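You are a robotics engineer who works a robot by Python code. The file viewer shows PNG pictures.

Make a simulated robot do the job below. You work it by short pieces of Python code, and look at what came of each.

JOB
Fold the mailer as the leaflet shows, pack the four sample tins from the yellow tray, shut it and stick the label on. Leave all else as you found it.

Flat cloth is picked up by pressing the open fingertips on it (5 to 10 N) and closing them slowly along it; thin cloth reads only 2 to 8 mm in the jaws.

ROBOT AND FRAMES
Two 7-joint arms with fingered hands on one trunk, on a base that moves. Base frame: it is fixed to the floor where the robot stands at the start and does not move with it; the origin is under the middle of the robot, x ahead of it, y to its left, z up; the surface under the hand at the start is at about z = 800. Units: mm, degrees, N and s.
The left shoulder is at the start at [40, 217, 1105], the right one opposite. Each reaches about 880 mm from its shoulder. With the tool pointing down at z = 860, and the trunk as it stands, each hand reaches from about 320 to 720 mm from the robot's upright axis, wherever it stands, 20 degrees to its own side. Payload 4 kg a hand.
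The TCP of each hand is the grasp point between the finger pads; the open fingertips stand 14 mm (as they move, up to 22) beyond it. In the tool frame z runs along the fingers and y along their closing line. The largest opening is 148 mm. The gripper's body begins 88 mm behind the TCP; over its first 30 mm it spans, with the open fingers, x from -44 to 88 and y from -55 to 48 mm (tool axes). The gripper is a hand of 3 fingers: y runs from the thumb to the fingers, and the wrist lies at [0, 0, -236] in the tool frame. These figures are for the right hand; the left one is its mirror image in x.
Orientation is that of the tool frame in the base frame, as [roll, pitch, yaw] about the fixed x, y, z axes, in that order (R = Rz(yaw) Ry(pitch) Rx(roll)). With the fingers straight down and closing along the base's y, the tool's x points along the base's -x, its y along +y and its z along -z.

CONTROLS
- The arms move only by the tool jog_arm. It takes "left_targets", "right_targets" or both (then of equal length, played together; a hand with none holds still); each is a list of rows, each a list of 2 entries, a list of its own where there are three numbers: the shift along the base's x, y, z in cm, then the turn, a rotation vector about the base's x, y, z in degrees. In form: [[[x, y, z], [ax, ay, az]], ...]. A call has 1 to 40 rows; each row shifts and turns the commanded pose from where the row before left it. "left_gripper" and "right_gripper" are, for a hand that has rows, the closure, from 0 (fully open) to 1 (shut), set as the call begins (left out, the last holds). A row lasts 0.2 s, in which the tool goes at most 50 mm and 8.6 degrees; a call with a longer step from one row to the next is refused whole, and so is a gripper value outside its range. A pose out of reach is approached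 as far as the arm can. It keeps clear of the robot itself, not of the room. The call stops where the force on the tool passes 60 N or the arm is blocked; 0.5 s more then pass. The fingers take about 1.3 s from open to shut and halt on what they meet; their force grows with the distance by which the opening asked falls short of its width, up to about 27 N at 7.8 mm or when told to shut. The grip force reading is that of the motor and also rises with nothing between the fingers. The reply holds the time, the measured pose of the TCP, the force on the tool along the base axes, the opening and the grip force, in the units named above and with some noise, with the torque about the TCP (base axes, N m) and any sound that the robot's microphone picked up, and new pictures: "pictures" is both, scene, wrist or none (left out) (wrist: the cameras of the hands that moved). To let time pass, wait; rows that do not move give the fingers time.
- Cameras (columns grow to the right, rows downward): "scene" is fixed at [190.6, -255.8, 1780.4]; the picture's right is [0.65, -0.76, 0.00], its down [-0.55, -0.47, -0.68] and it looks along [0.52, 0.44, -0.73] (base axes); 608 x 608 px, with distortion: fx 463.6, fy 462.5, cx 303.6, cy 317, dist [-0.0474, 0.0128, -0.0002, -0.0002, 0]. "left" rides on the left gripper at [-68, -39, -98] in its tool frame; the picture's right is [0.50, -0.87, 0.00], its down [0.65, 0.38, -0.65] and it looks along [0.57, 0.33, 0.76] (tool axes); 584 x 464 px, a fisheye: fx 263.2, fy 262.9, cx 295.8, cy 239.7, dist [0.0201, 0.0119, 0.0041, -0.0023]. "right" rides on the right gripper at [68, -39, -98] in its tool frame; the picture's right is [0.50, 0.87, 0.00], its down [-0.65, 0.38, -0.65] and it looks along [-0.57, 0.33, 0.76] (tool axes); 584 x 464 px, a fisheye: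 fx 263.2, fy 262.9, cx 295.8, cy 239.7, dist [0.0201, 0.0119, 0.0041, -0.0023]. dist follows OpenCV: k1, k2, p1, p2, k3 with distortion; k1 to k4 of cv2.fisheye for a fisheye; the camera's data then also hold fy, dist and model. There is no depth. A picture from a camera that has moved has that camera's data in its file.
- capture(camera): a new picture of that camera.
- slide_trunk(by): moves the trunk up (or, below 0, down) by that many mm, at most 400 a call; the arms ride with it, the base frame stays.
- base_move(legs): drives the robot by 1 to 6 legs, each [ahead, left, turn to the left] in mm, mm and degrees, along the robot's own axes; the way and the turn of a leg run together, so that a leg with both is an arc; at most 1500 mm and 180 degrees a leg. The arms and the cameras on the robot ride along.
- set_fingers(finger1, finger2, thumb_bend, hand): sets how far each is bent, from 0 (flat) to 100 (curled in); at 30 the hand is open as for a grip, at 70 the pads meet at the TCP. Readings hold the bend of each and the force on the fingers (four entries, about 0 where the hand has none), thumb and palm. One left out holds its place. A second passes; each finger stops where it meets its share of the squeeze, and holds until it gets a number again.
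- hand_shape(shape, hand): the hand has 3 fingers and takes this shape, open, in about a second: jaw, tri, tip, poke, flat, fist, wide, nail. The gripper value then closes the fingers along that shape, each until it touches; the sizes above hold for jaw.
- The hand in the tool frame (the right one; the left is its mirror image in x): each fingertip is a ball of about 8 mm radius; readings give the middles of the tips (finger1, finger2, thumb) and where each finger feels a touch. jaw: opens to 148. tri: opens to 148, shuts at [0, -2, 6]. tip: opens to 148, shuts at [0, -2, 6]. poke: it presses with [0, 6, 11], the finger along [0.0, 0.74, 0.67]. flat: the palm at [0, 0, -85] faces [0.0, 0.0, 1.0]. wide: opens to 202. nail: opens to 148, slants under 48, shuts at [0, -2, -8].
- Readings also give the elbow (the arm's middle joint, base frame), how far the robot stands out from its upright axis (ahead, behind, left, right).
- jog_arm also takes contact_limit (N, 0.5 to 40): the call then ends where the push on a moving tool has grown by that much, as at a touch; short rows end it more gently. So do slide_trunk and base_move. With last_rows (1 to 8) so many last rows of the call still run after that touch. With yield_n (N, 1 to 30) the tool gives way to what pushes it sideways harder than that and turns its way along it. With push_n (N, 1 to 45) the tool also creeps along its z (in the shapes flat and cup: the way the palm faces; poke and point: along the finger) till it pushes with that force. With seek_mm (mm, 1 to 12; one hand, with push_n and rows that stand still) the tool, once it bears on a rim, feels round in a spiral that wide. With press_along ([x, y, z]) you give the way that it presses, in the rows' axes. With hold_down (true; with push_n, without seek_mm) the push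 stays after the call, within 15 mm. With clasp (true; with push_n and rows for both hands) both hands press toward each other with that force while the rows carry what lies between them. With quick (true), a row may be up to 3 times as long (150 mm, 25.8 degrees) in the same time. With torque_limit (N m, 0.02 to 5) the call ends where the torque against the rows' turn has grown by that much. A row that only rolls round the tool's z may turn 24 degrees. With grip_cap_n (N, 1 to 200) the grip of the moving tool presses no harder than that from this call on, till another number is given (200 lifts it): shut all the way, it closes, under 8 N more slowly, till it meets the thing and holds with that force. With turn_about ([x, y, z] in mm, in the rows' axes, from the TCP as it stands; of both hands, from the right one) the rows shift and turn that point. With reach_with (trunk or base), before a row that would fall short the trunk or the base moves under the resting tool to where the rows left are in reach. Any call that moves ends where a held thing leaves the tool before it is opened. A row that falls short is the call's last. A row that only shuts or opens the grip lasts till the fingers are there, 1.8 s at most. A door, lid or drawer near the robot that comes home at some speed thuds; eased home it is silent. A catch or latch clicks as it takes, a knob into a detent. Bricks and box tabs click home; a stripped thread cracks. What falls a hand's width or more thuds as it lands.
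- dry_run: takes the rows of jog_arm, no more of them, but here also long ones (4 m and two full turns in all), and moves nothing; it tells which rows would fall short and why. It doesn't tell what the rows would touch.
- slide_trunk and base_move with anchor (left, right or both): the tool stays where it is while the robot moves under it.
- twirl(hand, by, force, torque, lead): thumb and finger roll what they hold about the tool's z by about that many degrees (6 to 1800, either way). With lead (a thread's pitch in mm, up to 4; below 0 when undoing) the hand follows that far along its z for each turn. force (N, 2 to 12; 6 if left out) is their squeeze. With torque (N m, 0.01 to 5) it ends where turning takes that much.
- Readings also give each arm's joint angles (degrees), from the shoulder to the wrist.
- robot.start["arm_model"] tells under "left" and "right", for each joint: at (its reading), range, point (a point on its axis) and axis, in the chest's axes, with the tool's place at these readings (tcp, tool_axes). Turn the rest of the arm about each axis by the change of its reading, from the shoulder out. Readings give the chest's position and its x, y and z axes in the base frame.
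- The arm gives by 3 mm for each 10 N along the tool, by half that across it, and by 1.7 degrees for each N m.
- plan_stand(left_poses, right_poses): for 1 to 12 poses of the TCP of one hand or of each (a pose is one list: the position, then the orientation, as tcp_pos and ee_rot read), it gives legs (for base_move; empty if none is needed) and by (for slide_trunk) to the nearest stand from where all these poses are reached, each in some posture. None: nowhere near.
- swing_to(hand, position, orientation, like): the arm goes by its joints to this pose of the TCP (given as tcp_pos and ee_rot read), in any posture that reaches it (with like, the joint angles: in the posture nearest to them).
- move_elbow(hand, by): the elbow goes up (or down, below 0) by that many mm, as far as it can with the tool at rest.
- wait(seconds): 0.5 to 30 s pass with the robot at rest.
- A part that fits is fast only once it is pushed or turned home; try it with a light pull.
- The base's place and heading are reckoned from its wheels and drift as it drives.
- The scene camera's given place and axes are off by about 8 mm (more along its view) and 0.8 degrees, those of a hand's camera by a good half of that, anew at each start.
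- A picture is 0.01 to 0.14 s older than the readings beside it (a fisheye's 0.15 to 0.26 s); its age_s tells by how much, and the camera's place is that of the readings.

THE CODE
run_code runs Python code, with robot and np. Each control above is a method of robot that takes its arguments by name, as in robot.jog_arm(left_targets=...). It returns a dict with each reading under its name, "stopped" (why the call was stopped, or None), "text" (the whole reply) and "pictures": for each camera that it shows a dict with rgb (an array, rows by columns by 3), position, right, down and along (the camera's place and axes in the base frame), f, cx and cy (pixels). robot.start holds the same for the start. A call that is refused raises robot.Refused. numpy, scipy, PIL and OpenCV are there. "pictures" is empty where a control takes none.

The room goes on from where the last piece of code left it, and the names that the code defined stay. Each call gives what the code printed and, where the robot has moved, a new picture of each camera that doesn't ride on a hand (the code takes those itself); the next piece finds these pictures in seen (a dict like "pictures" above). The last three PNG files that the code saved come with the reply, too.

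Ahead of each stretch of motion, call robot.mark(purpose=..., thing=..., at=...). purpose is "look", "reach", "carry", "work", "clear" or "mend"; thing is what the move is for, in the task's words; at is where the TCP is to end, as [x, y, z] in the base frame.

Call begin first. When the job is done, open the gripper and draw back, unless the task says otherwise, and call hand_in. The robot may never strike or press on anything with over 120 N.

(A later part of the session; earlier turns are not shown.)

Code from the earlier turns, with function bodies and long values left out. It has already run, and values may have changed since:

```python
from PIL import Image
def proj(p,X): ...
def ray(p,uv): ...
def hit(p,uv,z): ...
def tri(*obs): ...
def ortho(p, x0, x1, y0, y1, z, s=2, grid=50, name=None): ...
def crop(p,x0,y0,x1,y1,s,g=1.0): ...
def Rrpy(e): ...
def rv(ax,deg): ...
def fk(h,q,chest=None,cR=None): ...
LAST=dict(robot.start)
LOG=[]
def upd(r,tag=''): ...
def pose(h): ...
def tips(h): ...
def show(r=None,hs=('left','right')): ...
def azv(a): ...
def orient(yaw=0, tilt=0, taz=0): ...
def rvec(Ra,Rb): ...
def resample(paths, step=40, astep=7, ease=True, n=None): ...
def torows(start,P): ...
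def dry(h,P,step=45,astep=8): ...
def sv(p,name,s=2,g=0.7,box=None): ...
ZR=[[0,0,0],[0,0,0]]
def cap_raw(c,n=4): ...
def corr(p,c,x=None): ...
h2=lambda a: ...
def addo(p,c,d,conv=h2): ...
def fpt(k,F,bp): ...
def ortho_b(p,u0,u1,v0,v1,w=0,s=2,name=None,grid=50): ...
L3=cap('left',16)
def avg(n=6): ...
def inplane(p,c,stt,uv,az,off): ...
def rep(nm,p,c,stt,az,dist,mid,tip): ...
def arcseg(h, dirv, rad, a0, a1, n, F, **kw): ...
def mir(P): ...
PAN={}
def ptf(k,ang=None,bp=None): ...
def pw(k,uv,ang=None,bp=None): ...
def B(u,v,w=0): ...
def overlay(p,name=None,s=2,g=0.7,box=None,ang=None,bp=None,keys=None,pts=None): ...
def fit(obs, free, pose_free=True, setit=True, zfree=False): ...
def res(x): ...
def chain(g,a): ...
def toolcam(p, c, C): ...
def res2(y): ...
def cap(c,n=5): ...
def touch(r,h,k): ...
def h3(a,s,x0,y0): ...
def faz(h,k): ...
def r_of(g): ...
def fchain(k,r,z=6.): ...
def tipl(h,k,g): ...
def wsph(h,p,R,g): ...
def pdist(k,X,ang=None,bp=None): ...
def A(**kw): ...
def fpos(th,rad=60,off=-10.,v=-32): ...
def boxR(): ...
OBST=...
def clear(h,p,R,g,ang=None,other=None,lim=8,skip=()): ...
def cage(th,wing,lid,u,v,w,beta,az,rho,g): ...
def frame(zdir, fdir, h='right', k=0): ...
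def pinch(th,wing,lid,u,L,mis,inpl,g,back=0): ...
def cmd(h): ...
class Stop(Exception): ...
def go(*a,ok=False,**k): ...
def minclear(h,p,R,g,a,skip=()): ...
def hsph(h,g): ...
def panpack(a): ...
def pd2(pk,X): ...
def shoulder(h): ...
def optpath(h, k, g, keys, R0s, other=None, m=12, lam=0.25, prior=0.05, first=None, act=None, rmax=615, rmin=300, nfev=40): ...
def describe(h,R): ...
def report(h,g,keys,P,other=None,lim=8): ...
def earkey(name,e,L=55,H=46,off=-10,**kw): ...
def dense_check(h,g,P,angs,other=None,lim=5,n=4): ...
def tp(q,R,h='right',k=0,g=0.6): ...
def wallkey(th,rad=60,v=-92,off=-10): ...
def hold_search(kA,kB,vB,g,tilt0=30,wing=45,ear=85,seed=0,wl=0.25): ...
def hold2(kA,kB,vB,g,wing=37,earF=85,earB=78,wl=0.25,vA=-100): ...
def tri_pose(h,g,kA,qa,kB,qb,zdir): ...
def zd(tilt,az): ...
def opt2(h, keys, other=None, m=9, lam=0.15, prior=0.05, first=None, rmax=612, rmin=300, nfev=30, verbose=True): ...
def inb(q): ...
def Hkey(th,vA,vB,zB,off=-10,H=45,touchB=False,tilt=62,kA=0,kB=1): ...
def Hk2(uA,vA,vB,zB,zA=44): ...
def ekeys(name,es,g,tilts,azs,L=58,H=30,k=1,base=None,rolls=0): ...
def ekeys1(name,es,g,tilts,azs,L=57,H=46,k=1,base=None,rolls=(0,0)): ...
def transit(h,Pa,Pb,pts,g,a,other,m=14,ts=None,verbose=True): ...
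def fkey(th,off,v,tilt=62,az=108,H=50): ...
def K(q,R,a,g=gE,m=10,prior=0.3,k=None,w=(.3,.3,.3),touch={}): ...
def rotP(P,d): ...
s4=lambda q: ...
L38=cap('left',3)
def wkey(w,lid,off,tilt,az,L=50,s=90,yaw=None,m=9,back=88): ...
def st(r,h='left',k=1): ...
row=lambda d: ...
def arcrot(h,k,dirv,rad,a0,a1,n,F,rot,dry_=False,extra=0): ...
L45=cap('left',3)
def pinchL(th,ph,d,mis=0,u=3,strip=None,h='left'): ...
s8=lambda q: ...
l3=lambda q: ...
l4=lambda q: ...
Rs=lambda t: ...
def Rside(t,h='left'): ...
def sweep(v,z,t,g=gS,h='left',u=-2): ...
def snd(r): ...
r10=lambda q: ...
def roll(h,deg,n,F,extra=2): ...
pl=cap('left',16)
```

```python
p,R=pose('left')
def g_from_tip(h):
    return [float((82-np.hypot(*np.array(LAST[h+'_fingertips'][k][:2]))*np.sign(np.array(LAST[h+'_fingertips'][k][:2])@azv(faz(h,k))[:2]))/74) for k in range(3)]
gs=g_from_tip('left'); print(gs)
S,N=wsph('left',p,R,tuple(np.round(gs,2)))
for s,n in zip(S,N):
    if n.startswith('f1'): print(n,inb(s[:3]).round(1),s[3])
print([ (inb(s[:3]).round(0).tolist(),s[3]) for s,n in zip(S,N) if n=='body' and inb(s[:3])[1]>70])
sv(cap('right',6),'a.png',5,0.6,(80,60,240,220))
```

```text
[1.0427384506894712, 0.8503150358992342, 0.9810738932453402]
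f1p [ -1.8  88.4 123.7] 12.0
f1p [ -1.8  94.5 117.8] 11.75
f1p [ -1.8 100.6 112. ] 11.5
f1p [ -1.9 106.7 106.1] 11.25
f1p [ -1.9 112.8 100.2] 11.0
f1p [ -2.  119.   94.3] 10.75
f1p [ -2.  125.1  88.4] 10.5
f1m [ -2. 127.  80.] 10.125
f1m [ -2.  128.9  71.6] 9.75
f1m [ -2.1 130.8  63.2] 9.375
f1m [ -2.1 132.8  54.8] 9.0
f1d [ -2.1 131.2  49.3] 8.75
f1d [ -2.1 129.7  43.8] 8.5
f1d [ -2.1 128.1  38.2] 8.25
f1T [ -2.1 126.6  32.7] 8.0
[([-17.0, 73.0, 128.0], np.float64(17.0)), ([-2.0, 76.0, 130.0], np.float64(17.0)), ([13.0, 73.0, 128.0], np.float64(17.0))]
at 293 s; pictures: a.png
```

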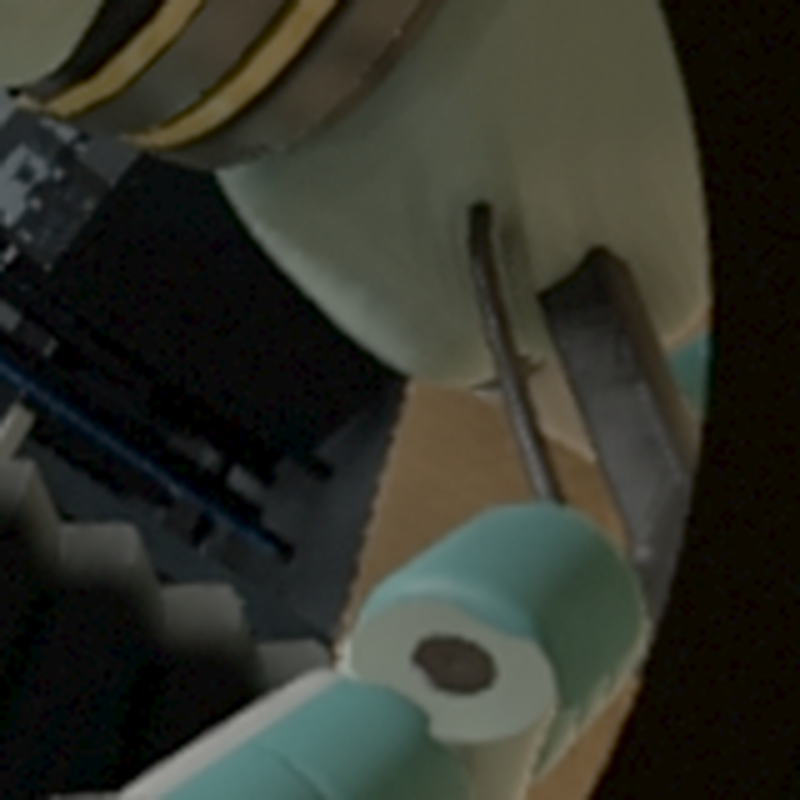

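```python
robot.mark(purpose='work',thing='left inner wall: push it down so the tabs drop into the slots',at=[614,80,824])
r=upd(robot.jog_arm(left_targets=[ZR]*7,push_n=34,press_along=[0,0,-1])); snd(r); show(r,('left',)); print([inb(t).round(1).tolist() for t in tips('left')])
pl=cap('left',8)
sv(pl,'a.png',4,0.6,(150,160,450,240))
overlay(pl,'c.png',2,0.7,keys=['inL','stripL','outL','front','back','base'])
```

```text
stopped: None | clock 294.4
left p [615.1, 80.4, 817.6] rot [161.4, -28.5, 127.6] F [-0.7, -4.7, 30.3] T [-0.22, 0.02, 0.07] w 22.8 gf 21.8 ff [0.0, 26.2, 0.0, 0.0, 29.0, 0.0]
   tips [[618.1, 76.7, 817.4], [614.4, 100.2, 825.1], [607.8, 77.3, 815.2]] q [113.2, -10.4, -139.7, 93.9, -88.7, 86.3, -91.0] bend [74.0, 64.0, 66.0]
   > left_mean force: [-0.66, -5.42, 21.9]
   > left_touch: [-, [14.4, 6.7, 1.8], [1.1, -6.2, 5.0]]
   > right_mean force: [3.09, 1.04, 20.6]
   > right_still pressing with: 22
   > right_touch: [[42.2, 24.3, 6.0], [-59.6, 39.8, -11.0], -]
   > left joints allow a turn about the tool's z of: [80.0, -260.0]
[[2.1, 103.9, 15.4], [-0.6, 127.6, 23.1], [-8.1, 105.0, 13.2]]
at 294 s; pictures: scene, a.png, c.png
```

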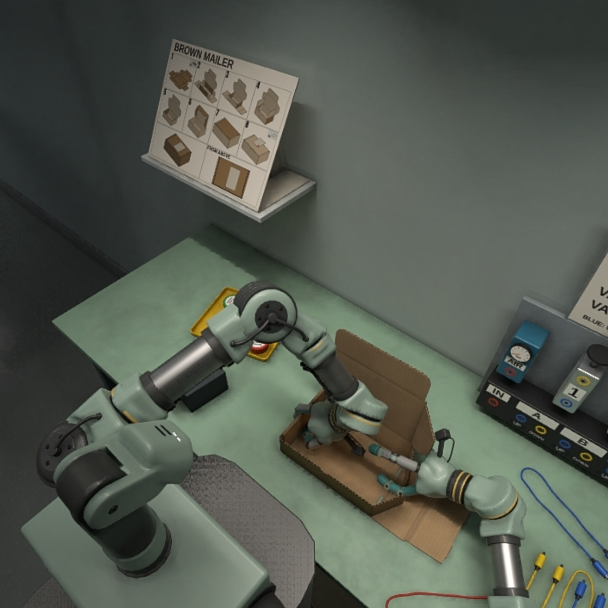

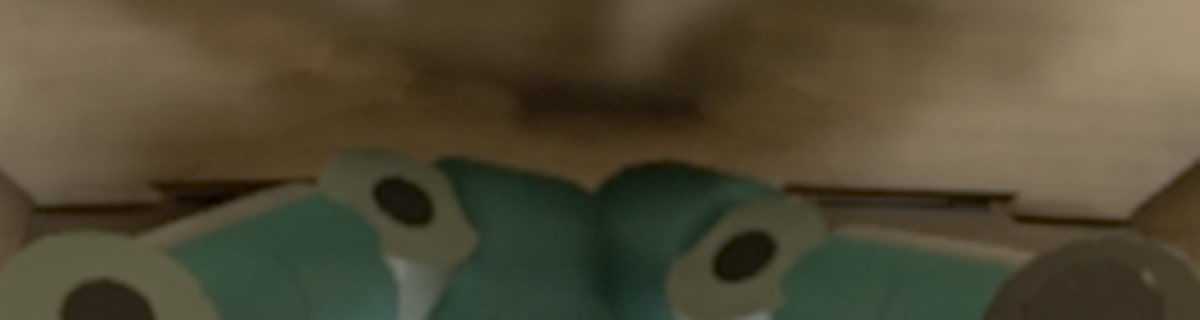

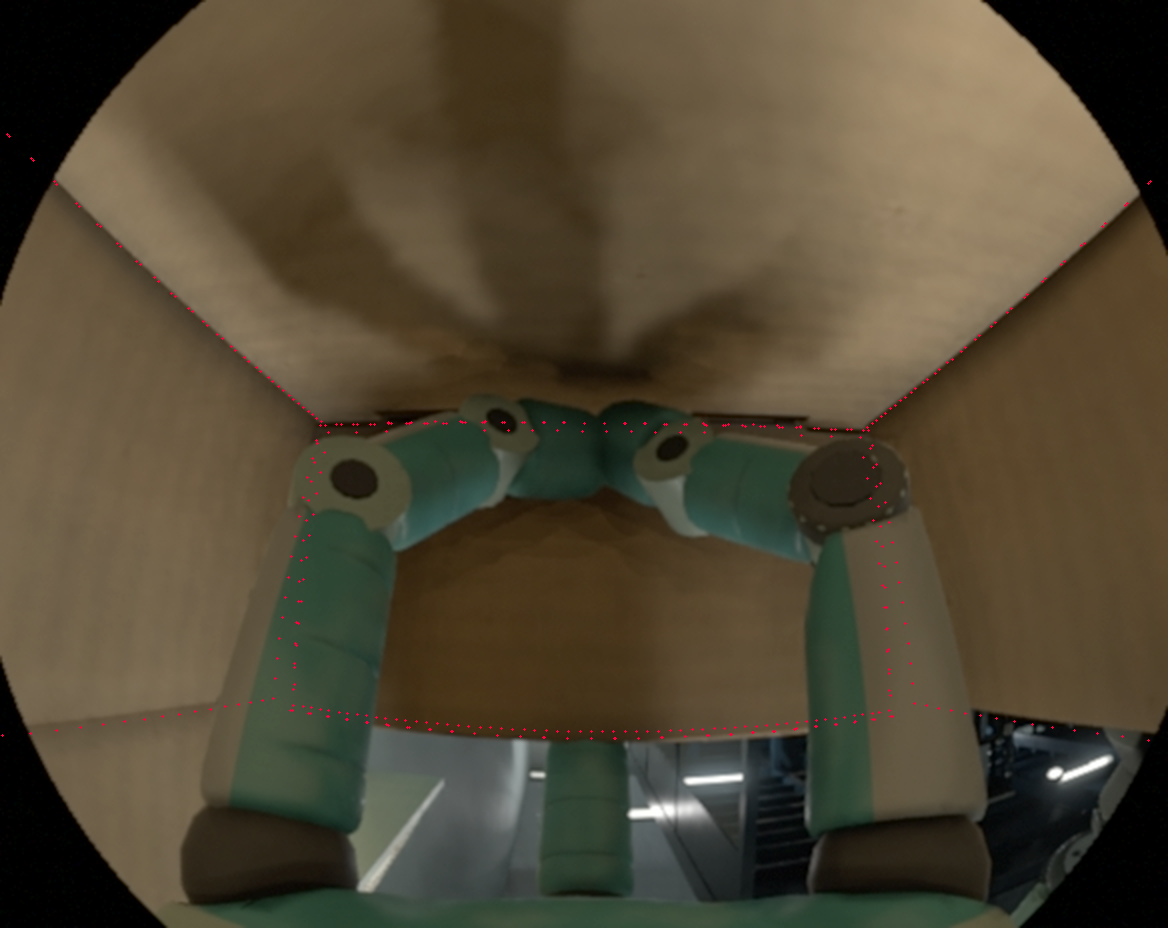

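```python
pl=cap('left',16)
sv(pl,'a.png',10,0.5,(335,190,445,230)); sv(pl,'b.png',10,0.5,(145,190,255,230))
sv(pl,'c.png',4,0.7,(170,330,430,400))
print(inb(pl['position']))
p,R=pose('left'); gs=g_from_tip('left')
S,N=wsph('left',p,R,tuple(np.round(gs,2)))
for s,n in zip(S,N):
    if n.startswith('f1'): print(n,inb(s[:3]).round(1),s[3])
```

```text
[ 0.08 -6.06 50.56]
f1p [ -1.1  88.2 111.9] 12.0
f1p [ -1.1  94.5 106.2] 11.75
f1p [ -1.1 100.8 100.5] 11.5
f1p [ -1.1 107.1  94.9] 11.25
f1p [ -1.1 113.4  89.2] 11.0
f1p [ -1.1 119.7  83.5] 10.75
f1p [ -1.1 126.   77.8] 10.5
f1m [ -1.1 128.   69.4] 10.125
f1m [ -1.  129.9  61. ] 9.75
f1m [ -1.  131.8  52.6] 9.375
f1m [ -1.  133.7  44.2] 9.0
f1d [ -0.9 132.3  38.6] 8.75
f1d [ -0.9 131.   33.1] 8.5
f1d [ -0.9 129.6  27.5] 8.25
f1T [ -0.9 128.2  22. ] 8.0
at 294 s; pictures: a.png, b.png, c.png
```

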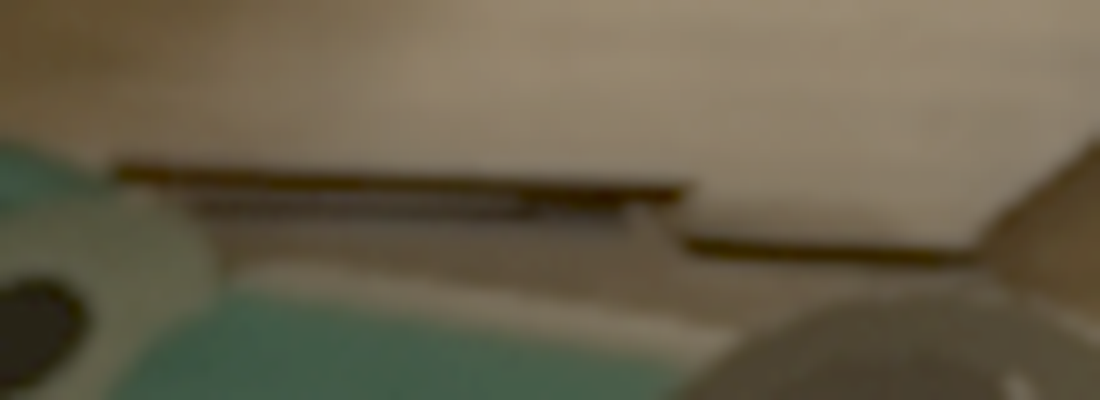

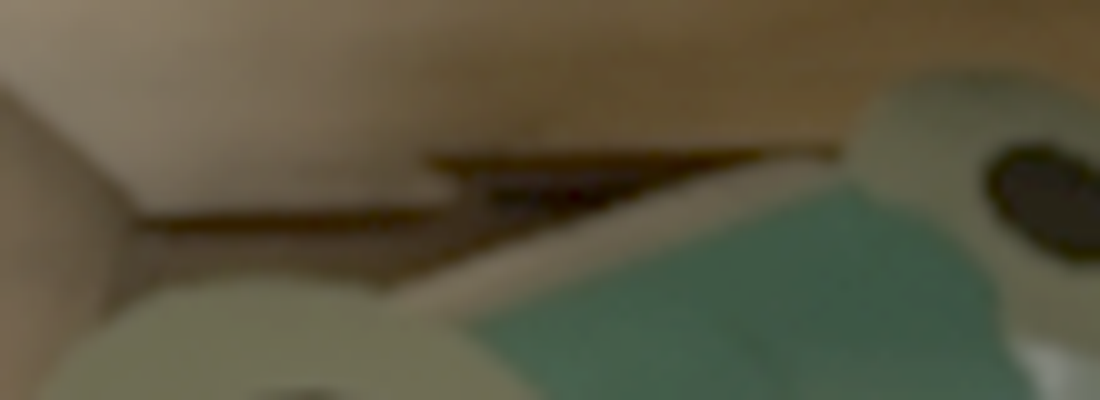

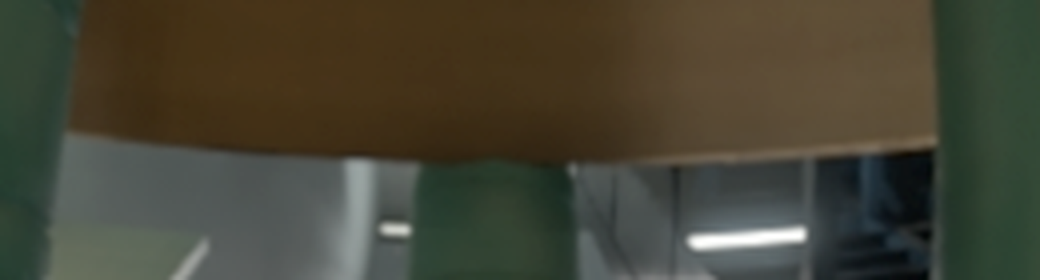

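```python
def rayv(p,px,vs=(112,114,116)):
    d=boxR().T@ray(p,px); o=inb(p['position'])
    return [(o+d*(v-o[1])/d[1]).round(1).tolist() for v in vs]
for px in [h3((400,160),4,170,330),h3((80,133),4,170,330),h3((920,150),4,170,330)]: print('top',rayv(pl,px))
for px in [h3((400,168),10,335,190),h3((690,182),10,335,190),h3((430,153),10,145,190)]: print('slot',inb(hit(pl,px,802)).round(1))
for px in [h3((800,263),10,335,190),h3((250,232),10,145,190)]: print('wallbot',rayv(pl,px))
for px in [h3((660,203),10,335,190),h3((470,175),10,145,190)]: print('tabbot',rayv(pl,px))
print(OBST)
```

```text
top [[11.2, 112.0, 77.1], [11.4, 114.0, 77.5], [11.6, 116.0, 78.0]]
top [[48.6, 112.0, 77.0], [49.4, 114.0, 77.5], [50.3, 116.0, 77.9]]
top [[-48.1, 112.0, 78.0], [-48.9, 114.0, 78.5], [-49.7, 116.0, 78.9]]
slot [-38.8 111.6   0. ]
slot [-54.7 111.9   0. ]
slot [ 55.6 110.8   0. ]
wallbot [[-60.5, 112.0, 4.2], [-61.5, 114.0, 3.4], [-62.6, 116.0, 2.6]]
wallbot [[66.1, 112.0, 3.7], [67.2, 114.0, 2.9], [68.3, 116.0, 2.1]]
tabbot [[-52.9, 112.0, 1.2], [-53.8, 114.0, 0.4], [-54.7, 116.0, -0.5]]
tabbot [[53.7, 112.0, 0.7], [54.7, 114.0, -0.1], [55.6, 116.0, -0.9]]
{'air': ([908, -900, 800], [1020, -153, 935]), 'gauge': ([930, -900, 800], [1020, -160, 1150]), 'deck': ([0, -215, 0], [403, 215, 968]), 'wall': ([1012, -2000, 0], [1100, 2000, 2000]), 'disp': ([475, 304, 800], [584, 440, 871]), 'disp2': ([580, 335, 800], [599, 424, 871]), 'label': ([440, 343, 860], [575, 440, 876]), 'tray1': ([685, 287, 800], [890, 400, 826]), 'tray2': ([638, 400, 800], [880, 567, 826])}
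at 294 s; pictures: none, as the robot has not moved
```

```python
G=dict(globals()); L=[]
def scan(name,v,d=0):
    if isinstance(v,dict):
        if 'rgb' in v and 'position' in v: L.append((name,v)); return
        if d<2:
            for k,x in list(v.items())[:60]: scan(f'{name}[{k!r}]',x,d+1)
    elif isinstance(v,(list,tuple)) and d<2 and len(v)<60:
        for i,x in enumerate(v): scan(f'{name}[{i}]',x,d+1)
for k,v in G.items():
    if k in('G','L','LOG') or k.startswith('__'): continue
    scan(k,v)
seenid=set(); PICS={}
for n,v in L:
    if id(v) in seenid: continue
    seenid.add(id(v))
    if v['rgb'].shape[0]==464: PICS[n]=v; print(n,np.round(v['position']),np.round(v['along'],2))
```

```text
P0['left'] [ 617.  232. 1065.] [-0.57  0.33 -0.76]
P0['right'] [ 396. -215. 1034.] [ 0.56  0.33 -0.76]
L0 [ 617.  232. 1065.] [-0.57  0.33 -0.76]
pr [ 698. -167.  957.] [-0.35  0.51 -0.79]
LAST['pictures']['right'] [ 396. -215. 1034.] [ 0.56  0.33 -0.76]
LAST['pictures']['left'] [ 617.  232. 1065.] [-0.57  0.33 -0.76]
R1 [ 383. -126.  935.] [ 0.57  0.57 -0.6 ]
L1 [716.  74. 946.] [-0.55 -0.28 -0.79]
L2 [715.  78. 922.] [-0.55 -0.28 -0.79]
R2 [ 439. -128.  918.] [ 0.46  0.54 -0.7 ]
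R9 [ 532. -128.  946.] [ 0.55  0.57 -0.61]
L3 [711.  72. 919.] [-0.54 -0.28 -0.79]
R3 [ 425. -128.  893.] [ 0.45  0.54 -0.71]
R4 [ 439. -127.  918.] [ 0.46  0.54 -0.7 ]
R4b [ 440. -128.  917.] [ 0.46  0.54 -0.7 ]
FO[0][1] [ 396. -215. 1034.] [ 0.56  0.33 -0.76]
FO[8][1] [ 439. -129.  918.] [ 0.46  0.54 -0.7 ]
R5 [510. -73. 961.] [ 0.15  0.76 -0.63]
R6 [511. -73. 962.] [ 0.15  0.77 -0.62]
L6 [716.  73. 917.] [-0.53 -0.28 -0.8 ]
R7 [ 527. -127.  951.] [ 0.56  0.57 -0.61]
L7 [716.  73. 917.] [-0.53 -0.28 -0.8 ]
R8 [ 479. -129.  951.] [ 0.55  0.57 -0.61]
L8 [716.  73. 917.] [-0.53 -0.28 -0.8 ]
R10 [ 481. -128.  985.] [ 0.55  0.57 -0.61]
L10 [716.  74. 917.] [-0.53 -0.28 -0.8 ]
pl [621. -33. 853.] [-0.04  0.96 -0.27]
R11 [ 878. -290.  927.] [-0.16  0.76 -0.63]
L11 [644. -61. 919.] [-0.35  0.57 -0.74]
R12 [ 876. -291.  926.] [-0.16  0.76 -0.63]
L12 [630. -66. 908.] [-0.32  0.57 -0.76]
R13 [ 865. -285.  889.] [-0.09  0.84 -0.54]
R14 [ 865. -251.  941.] [-0.09  0.84 -0.54]
R15 [ 871. -259.  895.] [-0.42  0.85 -0.31]
R16 [ 830. -207.  928.] [-0.46  0.87 -0.18]
R17 [ 878. -258.  895.] [-0.35  0.82 -0.45]
R18 [ 811. -264.  969.] [-0.17  0.86 -0.49]
R19 [ 813. -265.  971.] [-0.2   0.86 -0.47]
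L19 [684. 271. 905.] [-0.57 -0.34 -0.75]
R20 [ 620. -264. 1012.] [ 0.15  0.8  -0.58]
L20 [684. 269. 904.] [-0.58 -0.33 -0.74]
R21 [ 549. -253.  995.] [ 0.3   0.68 -0.67]
L21 [684. 269. 904.] [-0.58 -0.33 -0.75]
R22 [ 492. -233.  965.] [ 0.49  0.5  -0.71]
R23 [ 632. -302. 1028.] [ 0.1  0.8 -0.6]
L23 [684. 269. 905.] [-0.58 -0.33 -0.75]
R24 [ 671. -210.  911.] [-0.26  0.95 -0.15]
R25 [ 533. -299.  884.] [-0.29  0.96 -0.05]
R26 [ 586. -220.  889.] [ 0.13  0.98 -0.15]
L26 [681. 271. 903.] [-0.57 -0.36 -0.74]
R27 [ 586. -220.  889.] [ 0.13  0.98 -0.15]
L27 [681. 271. 903.] [-0.57 -0.36 -0.74]
obs[4][0] [ 611.  233. 1078.] [ 0.01 -0.24 -0.97]
R28 [ 559. -306.  889.] [-0.27  0.96 -0.05]
L28 [684. 272. 905.] [-0.57 -0.35 -0.74]
Rov [ 620. -204.  893.] [-0.4   0.92 -0.02]
R29 [ 775. -204.  946.] [-0.68  0.2  -0.71]
L29 [683. 270. 905.] [-0.57 -0.35 -0.75]
R30 [ 708. -173.  953.] [-0.39  0.52 -0.76]
L30 [684. 269. 904.] [-0.57 -0.35 -0.74]
L31 [684. 270. 904.] [-0.57 -0.35 -0.74]
R31 [ 712. -154.  950.] [-0.44  0.43 -0.79]
L32 [504. 182. 990.] [ 0.07 -0.36 -0.93]
Lov [603.  87. 983.] [ 0.48 -0.34 -0.81]
L33 [680. 255. 982.] [ 0.05 -0.48 -0.88]
L34 [680. 255. 982.] [ 0.05 -0.48 -0.88]
L35 [511. 117. 980.] [ 0.05 -0.46 -0.89]
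R35 [ 710. -153.  956.] [-0.44  0.42 -0.79]
L36 [ 486.   46. 1041.] [-0.14  0.02 -0.99]
L37 [522. -70. 931.] [ 0.23  0.6  -0.76]
L38 [534. -46. 930.] [ 0.36  0.54 -0.76]
L39 [569.  11. 969.] [ 0.78  0.63 -0.02]
R39 [ 712. -154.  952.] [-0.42  0.45 -0.79]
L40 [569.  11. 969.] [ 0.78  0.63 -0.02]
L41 [600. 145. 985.] [ 0.97 -0.14 -0.22]
L42 [590. 218. 945.] [ 0.18  0.26 -0.95]
L43 [593. 208. 934.] [ 0.18  0.27 -0.95]
L44 [591. 203. 956.] [ 0.18  0.27 -0.95]
L45 [596.  95. 968.] [ 0.16  0.71 -0.69]
L46 [613. 271. 989.] [ 0.01 -0.12 -0.99]
L47 [ 622.   97. 1023.] [-0.01  0.5  -0.87]
L48 [629. -71. 959.] [-0.04  0.95 -0.3 ]
R48 [ 698. -167.  957.] [-0.36  0.51 -0.79]
L50 [ 613.   81. 1006.] [ 0.01 -0.02 -1.  ]
R50 [ 699. -166.  957.] [-0.35  0.5  -0.79]
L51 [618. -14. 943.] [-0.03  0.65 -0.76]
R51 [ 698. -167.  956.] [-0.35  0.51 -0.79]
L52 [618.   3. 927.] [-0.02  0.65 -0.76]
R52 [ 698. -167.  957.] [-0.36  0.51 -0.79]
L53 [617.   7. 927.] [-0.03  0.65 -0.76]
L54 [618.  10. 923.] [-0.03  0.65 -0.76]
R54 [ 697. -166.  957.] [-0.35  0.51 -0.79]
L55 [619. -22. 888.] [-0.03  0.89 -0.46]
R55 [ 698. -167.  957.] [-0.35  0.51 -0.79]
at 294 s; pictures: none, as the robot has not moved
```

```python
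def zoomat(p,q,half=(45,30),s=8,g=0.6):
    c=proj(p,np.array([q]))[0]; x0,y0=int(c[0]-half[0]),int(c[1]-half[1]); x0=max(x0,0);y0=max(y0,0)
    im=crop(p,x0,y0,x0+2*half[0],y0+2*half[1],s,g); print(x0,y0,im.shape); return im
def stack(ims,name,cols=2):
    H=max(i.shape[0] for i in ims);W=max(i.shape[1] for i in ims); rows=(len(ims)+cols-1)//cols
    out=np.zeros((rows*H,cols*W,3),np.uint8)
    for k,i in enumerate(ims): out[(k//cols)*H:(k//cols)*H+i.shape[0],(k%cols)*W:(k%cols)*W+i.shape[1]]=i
    Image.fromarray(out).save(name)
ims=[zoomat(PICS[n],B(-40,114,0),s=6) for n in ['L37','L38','L45','L51','L52','L54']]
stack(ims,'a.png')
sv(L3,'b.png',2,0.7); sv(L38,'c.png',2,0.7)
```

```text
256 261 (360, 540, 3)
303 236 (360, 540, 3)
185 0 (360, 540, 3)
308 187 (360, 540, 3)
318 179 (360, 540, 3)
321 171 (360, 540, 3)
at 294 s; pictures: a.png, b.png, c.png
```

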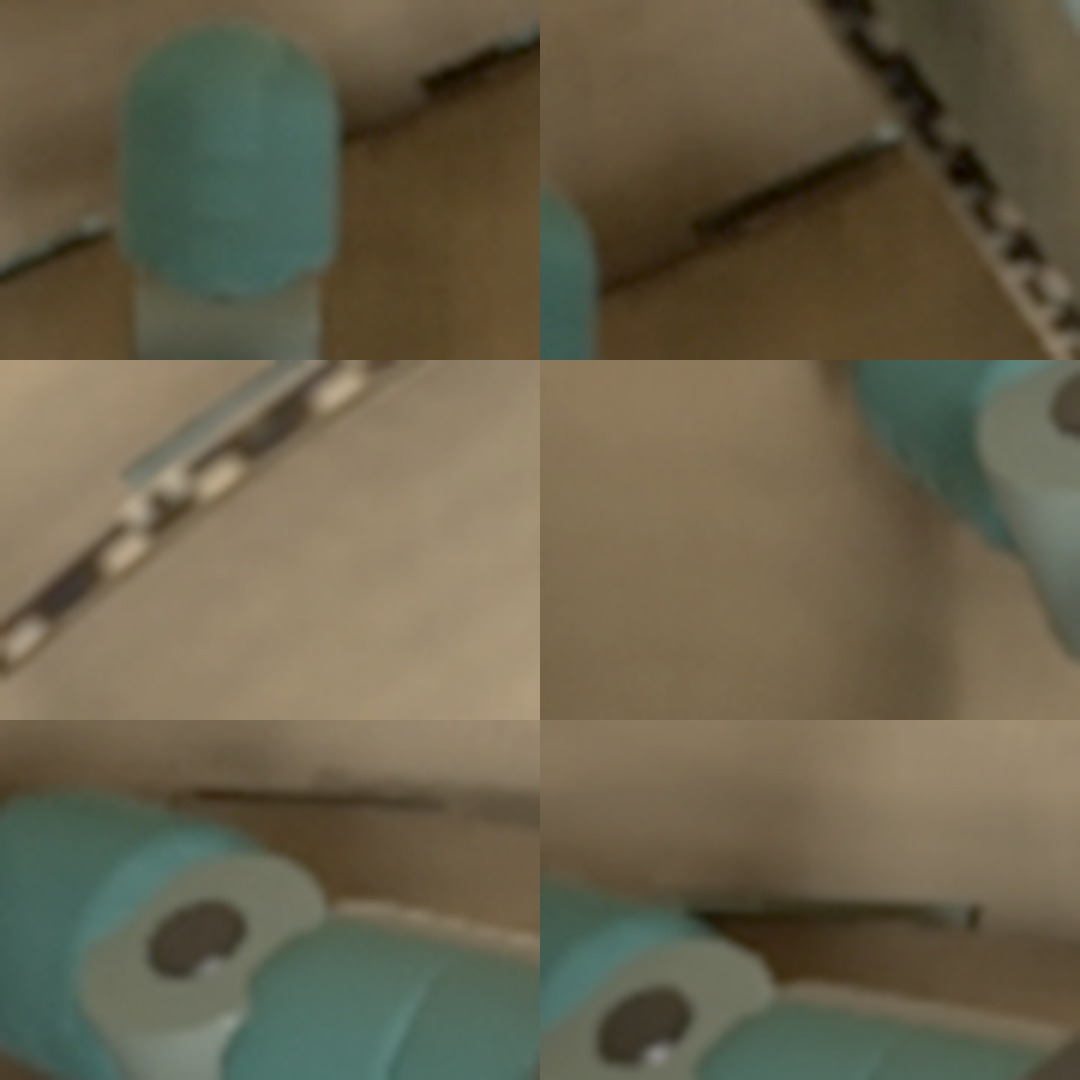

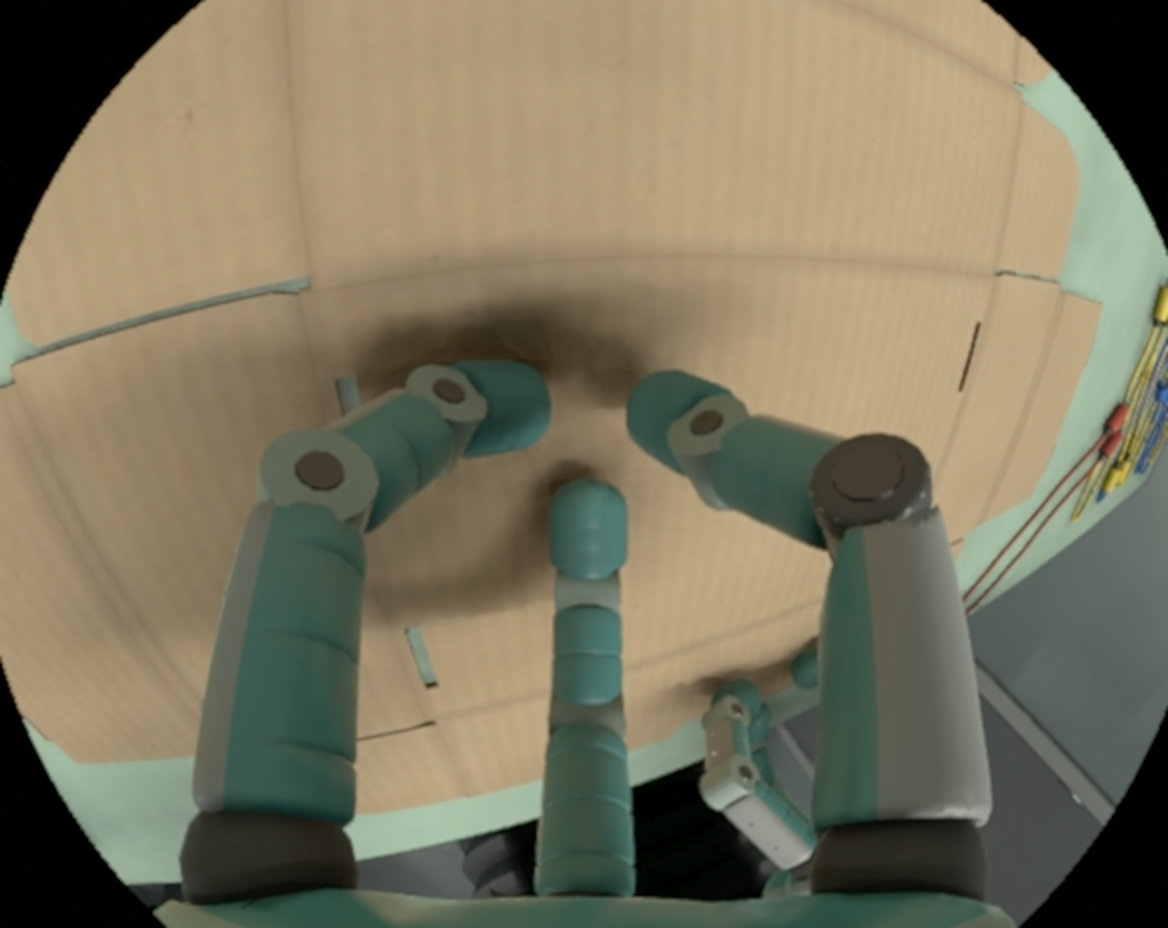

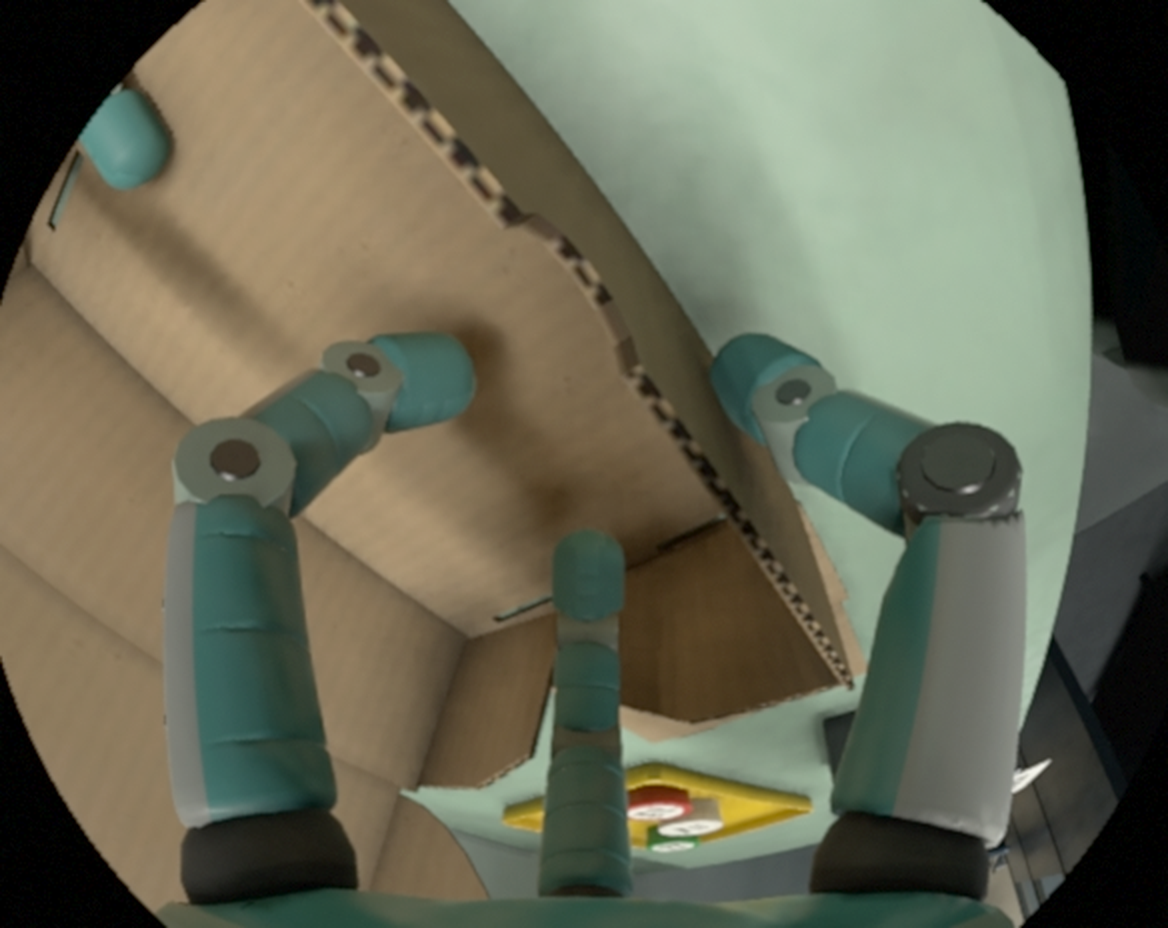

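```python
sv(L3,'a.png',12,0.9,(135,125,215,215))
sv(L38,'b.png',8,0.7,(160,0,280,125))
sv(L45,'c.png',2,0.7)
print(L3['position'],L38['position'],L45['position'])
```

```text
[710.96  72.08 919.26] [533.7  -45.58 929.99] [595.92  94.75 968.41]
at 294 s; pictures: a.png, b.png, c.png
```

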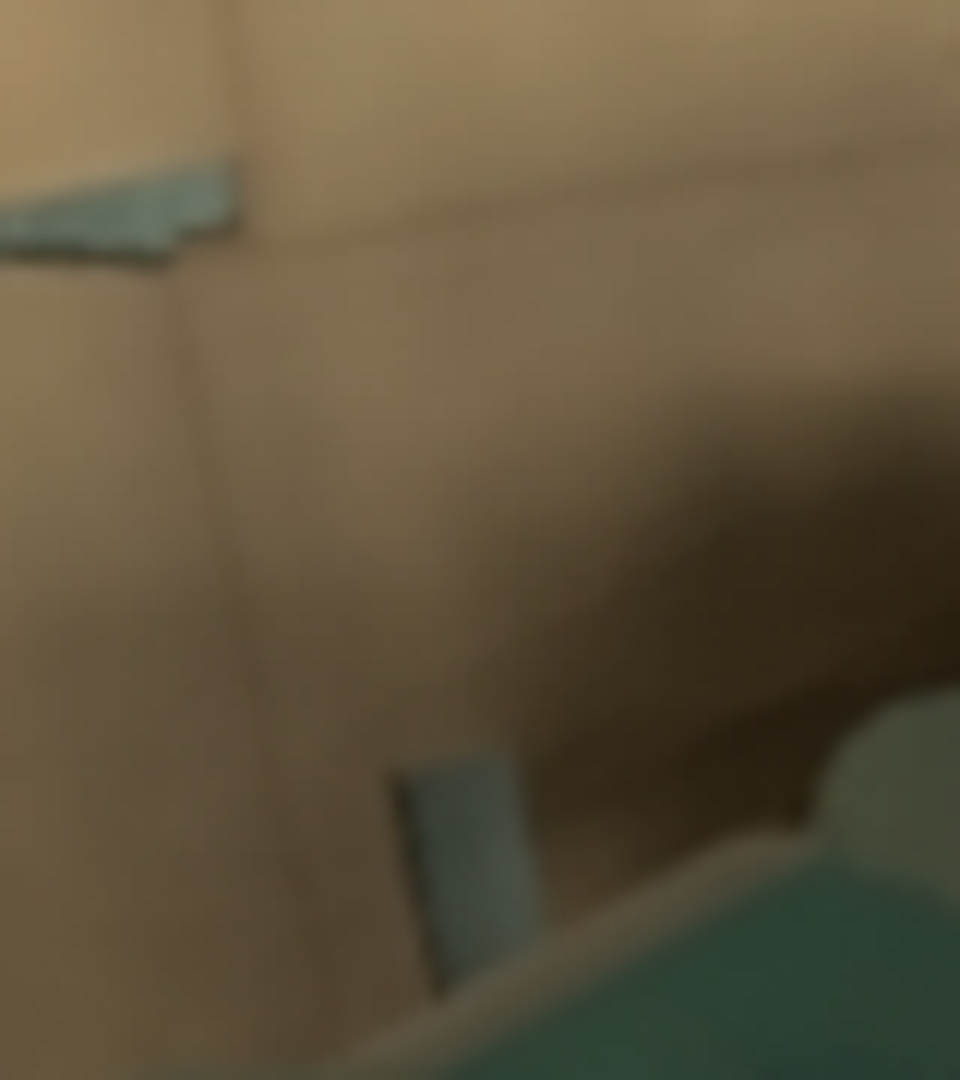

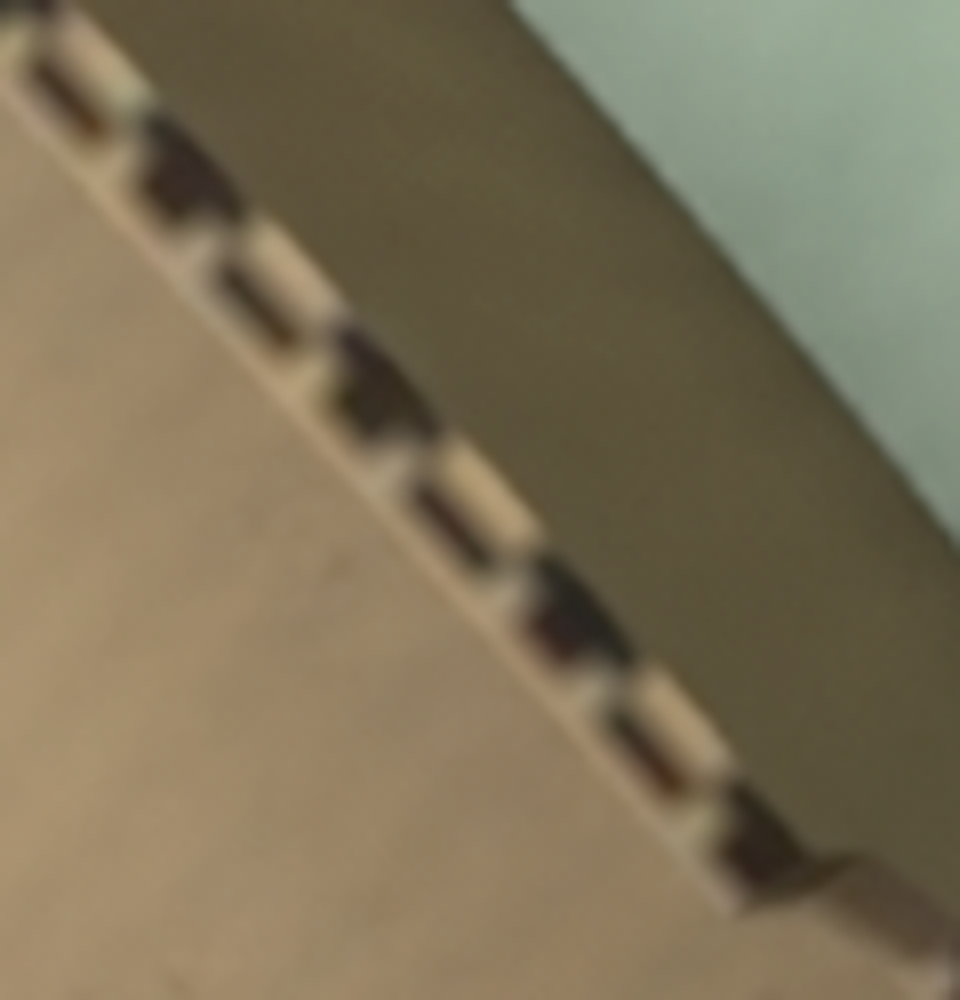

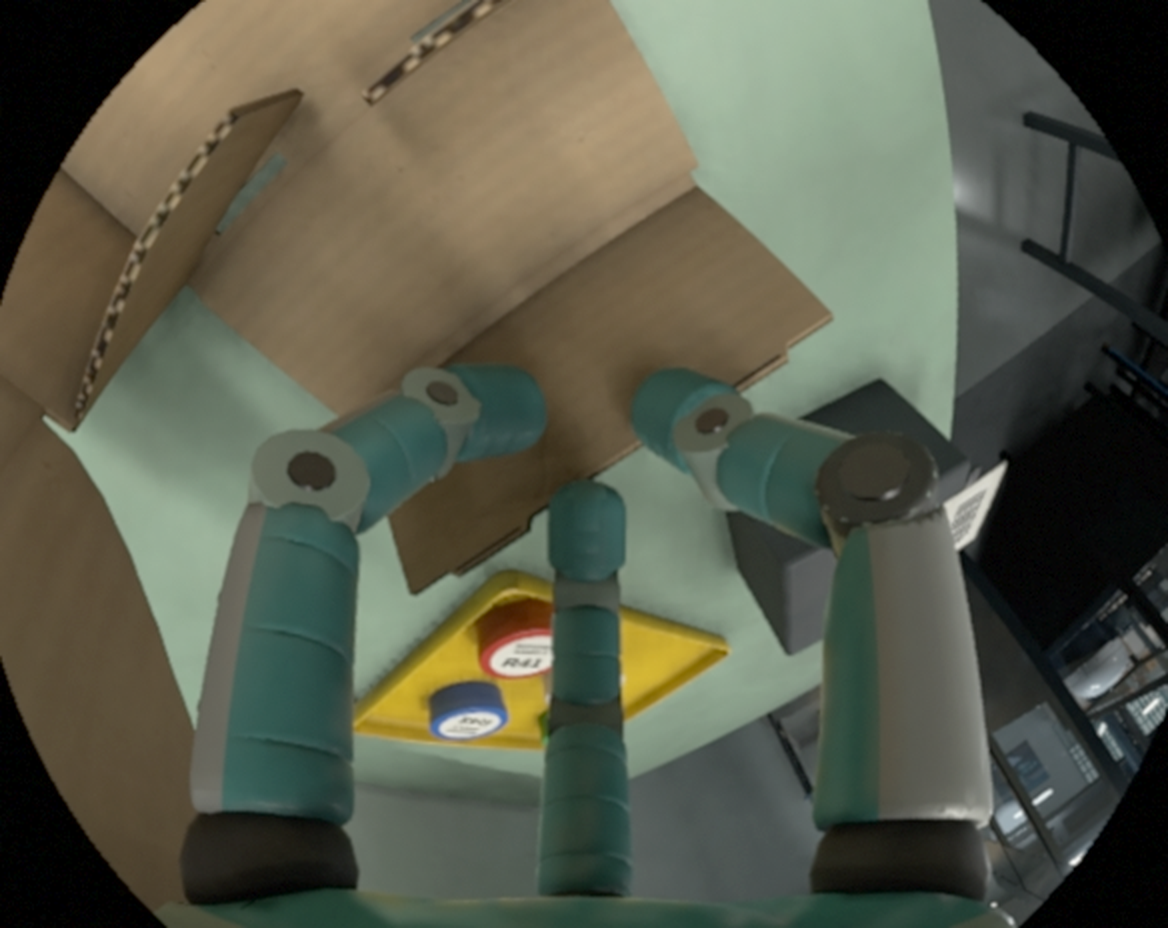

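```python
print(PAN['earFL'],PAN['earBL'],PAN['wingR'],PAN['tuck'],sep='\n')
keys=set()
for t,r in LOG: keys|=set(r.keys())
print([k for k in keys if k not in robot.start])
LH=('left',)+pose('left')+(tuple(np.round(g_from_tip('left'),2)),)
a=A()
gP=0.93
cands=[]
for az,tilt in [(205,45),(195,45),(215,42),(185,45)]:
    R=orient(az-30,tilt,az); q=B(-50,114,78+8)
    p,_=tp(q,R,'right',1,gP)
    print(az,tilt,'wr',(p-236*R[:,2]).round(),clear('right',p,R,gP,a,LH,8))
    cands.append((p,R))
    print(robot.dry_run(right_targets=torows(pose('right'),[(pose('right')[0]+[0,-100,100],pose('right')[1]),(p+[-40,-100,60],R),(p,R)]))['text'])
for j in robot.start['arm_model']['right']['joints'] if 'joints' in robot.start['arm_model']['right'] else [robot.start['arm_model']['right']]: print(j)
```

```text
('front', (0, 117.5), (1, 0), [(-78.5, 117.5), (-78.5, 186), (-82, 190), (-133.5, 190), (-146, 165), (-149, 117.5)])
('back', (0, 117.5), (1, 0), [(78.5, 117.5), (78.5, 186), (82, 190), (133.5, 190), (146, 165), (149, 117.5)])
('lid', (0, -109.5), (-1, 0), [(153, -109.5), (157, -127), (168, -143), (190, -161), (216, -175), (272, -175), (293, -109.5)])
('lid', (300, 0), (0, -1), [(300, -105), (300, 105), (352, 105), (364, 100), (369.5, 88), (369.5, -88), (364, -100), (352, -105)])
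['right_still pressing with', 'right_mean force', 'left_mean force', 'right_touch', "left joints allow a turn about the tool's z of", 'stopped in row 4 (left hand)', "right joints allow a turn about the tool's z of", 'taken', 'left_still pressing with', 'left_touch']
205 45 wr [ 419.   16. 1068.] ['front/f1m 3', 'earFL/f1T 3', 'outL/f1T 3', 'stripL/f1d -2', 'inL/f1d -2', 'HAND f0m/body -2']
right hand would fall short: row 2, 3 (row 2: joint 4 at its end (1 is at the shoulder); short by 100.0 mm and 27.0 degrees; another posture of the arm reaches the last pose; with reach_with the robot looks for a place from which the rows are in reach)
right fingertips at the last pose, as now bent (base frame): [[612.0, 53.0, 907.0], [538.0, 71.0, 848.0], [571.0, 140.0, 907.0]]
195 45 wr [ 409.   43. 1068.] ['front/f1m 2', 'earFL/f1d 3', 'outL/f1d 3', 'stripL/f1m -4', 'inL/f1m -4', 'HAND f0m/body -2']
right hand would fall short: row 2, 3 (row 2: the arm would meet the other arm; short by 150.0 mm and 45.0 degrees; another posture of the arm reaches the last pose; with reach_with the robot looks for a place from which the rows are in reach)
right fingertips at the last pose, as now bent (base frame): [[605.0, 45.0, 907.0], [536.0, 76.0, 848.0], [580.0, 138.0, 907.0]]
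215 42 wr [ 441.   -3. 1077.] ['front/f1m 5', 'earFL/f1T 3', 'outL/f1T 3', 'stripL/f1d -1', 'inL/f1d -0', 'HAND f0m/body -2']
right hand would fall short: row 2, 3 (row 2: joint 4 at its end (1 is at the shoulder); short by 86.0 mm and 20.0 degrees; another posture of the arm reaches the last pose; with reach_with the robot looks for a place from which the rows are in reach)
right fingertips at the last pose, as now bent (base frame): [[618.0, 62.0, 906.0], [540.0, 66.0, 850.0], [562.0, 141.0, 905.0]]
185 45 wr [ 404.   70. 1068.] ['front/f1m 2', 'earFL/f1m 0', 'outL/f1m -0', 'stripL/f1m -5', 'inL/f1m -4', 'HAND f0m/body 0']
right hand would fall short: row 2, 3 (row 2: the arm would meet the other arm; short by 153.0 mm and 52.0 degrees; another posture of the arm reaches the last pose; with reach_with the robot looks for a place from which the rows are in reach)
right fingertips at the last pose, as now bent (base frame): [[598.0, 39.0, 907.0], [535.0, 81.0, 848.0], [589.0, 134.0, 907.0]]
{'at': [92.57, 39.34, -80.31, 109.57, -127.86, 124.24, 117.48], 'range': [[-66.0, 170.0], [-23.0, 147.0], [-147.0, 147.0], [2.0, 144.0], [-164.0, 164.0], [-164.0, 164.0], [-172.0, 172.0]], 'point': [[34.7, -146.7, 1.0], [34.7, -216.8, 0.9], [119.3, -286.3, 5.1], [335.3, -425.5, 20.9], [392.0, -353.0, 39.5], [452.7, -177.2, 72.6], [453.1, -177.2, 17.6]], 'axis': [[0.0, -1.0, -0.0003], [0.0496, 0.0003, -0.9988], [0.7724, -0.634, 0.0382], [-0.1554, -0.1304, 0.9792], [0.3214, 0.9306, 0.175], [-0.3952, 0.7686, -0.5031], [0.0085, 0.0005, -1.0]], 'slides': [False, False, False, False, False, False, False], 'tcp': [454.7, -177.1, -163.1], 'tool_axes': [[-1.0, 0.0001, -0.0085], [0.0001, 1.0, 0.0005], [0.0085, 0.0005, -1.0]]}
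at 294 s; pictures: scene
```

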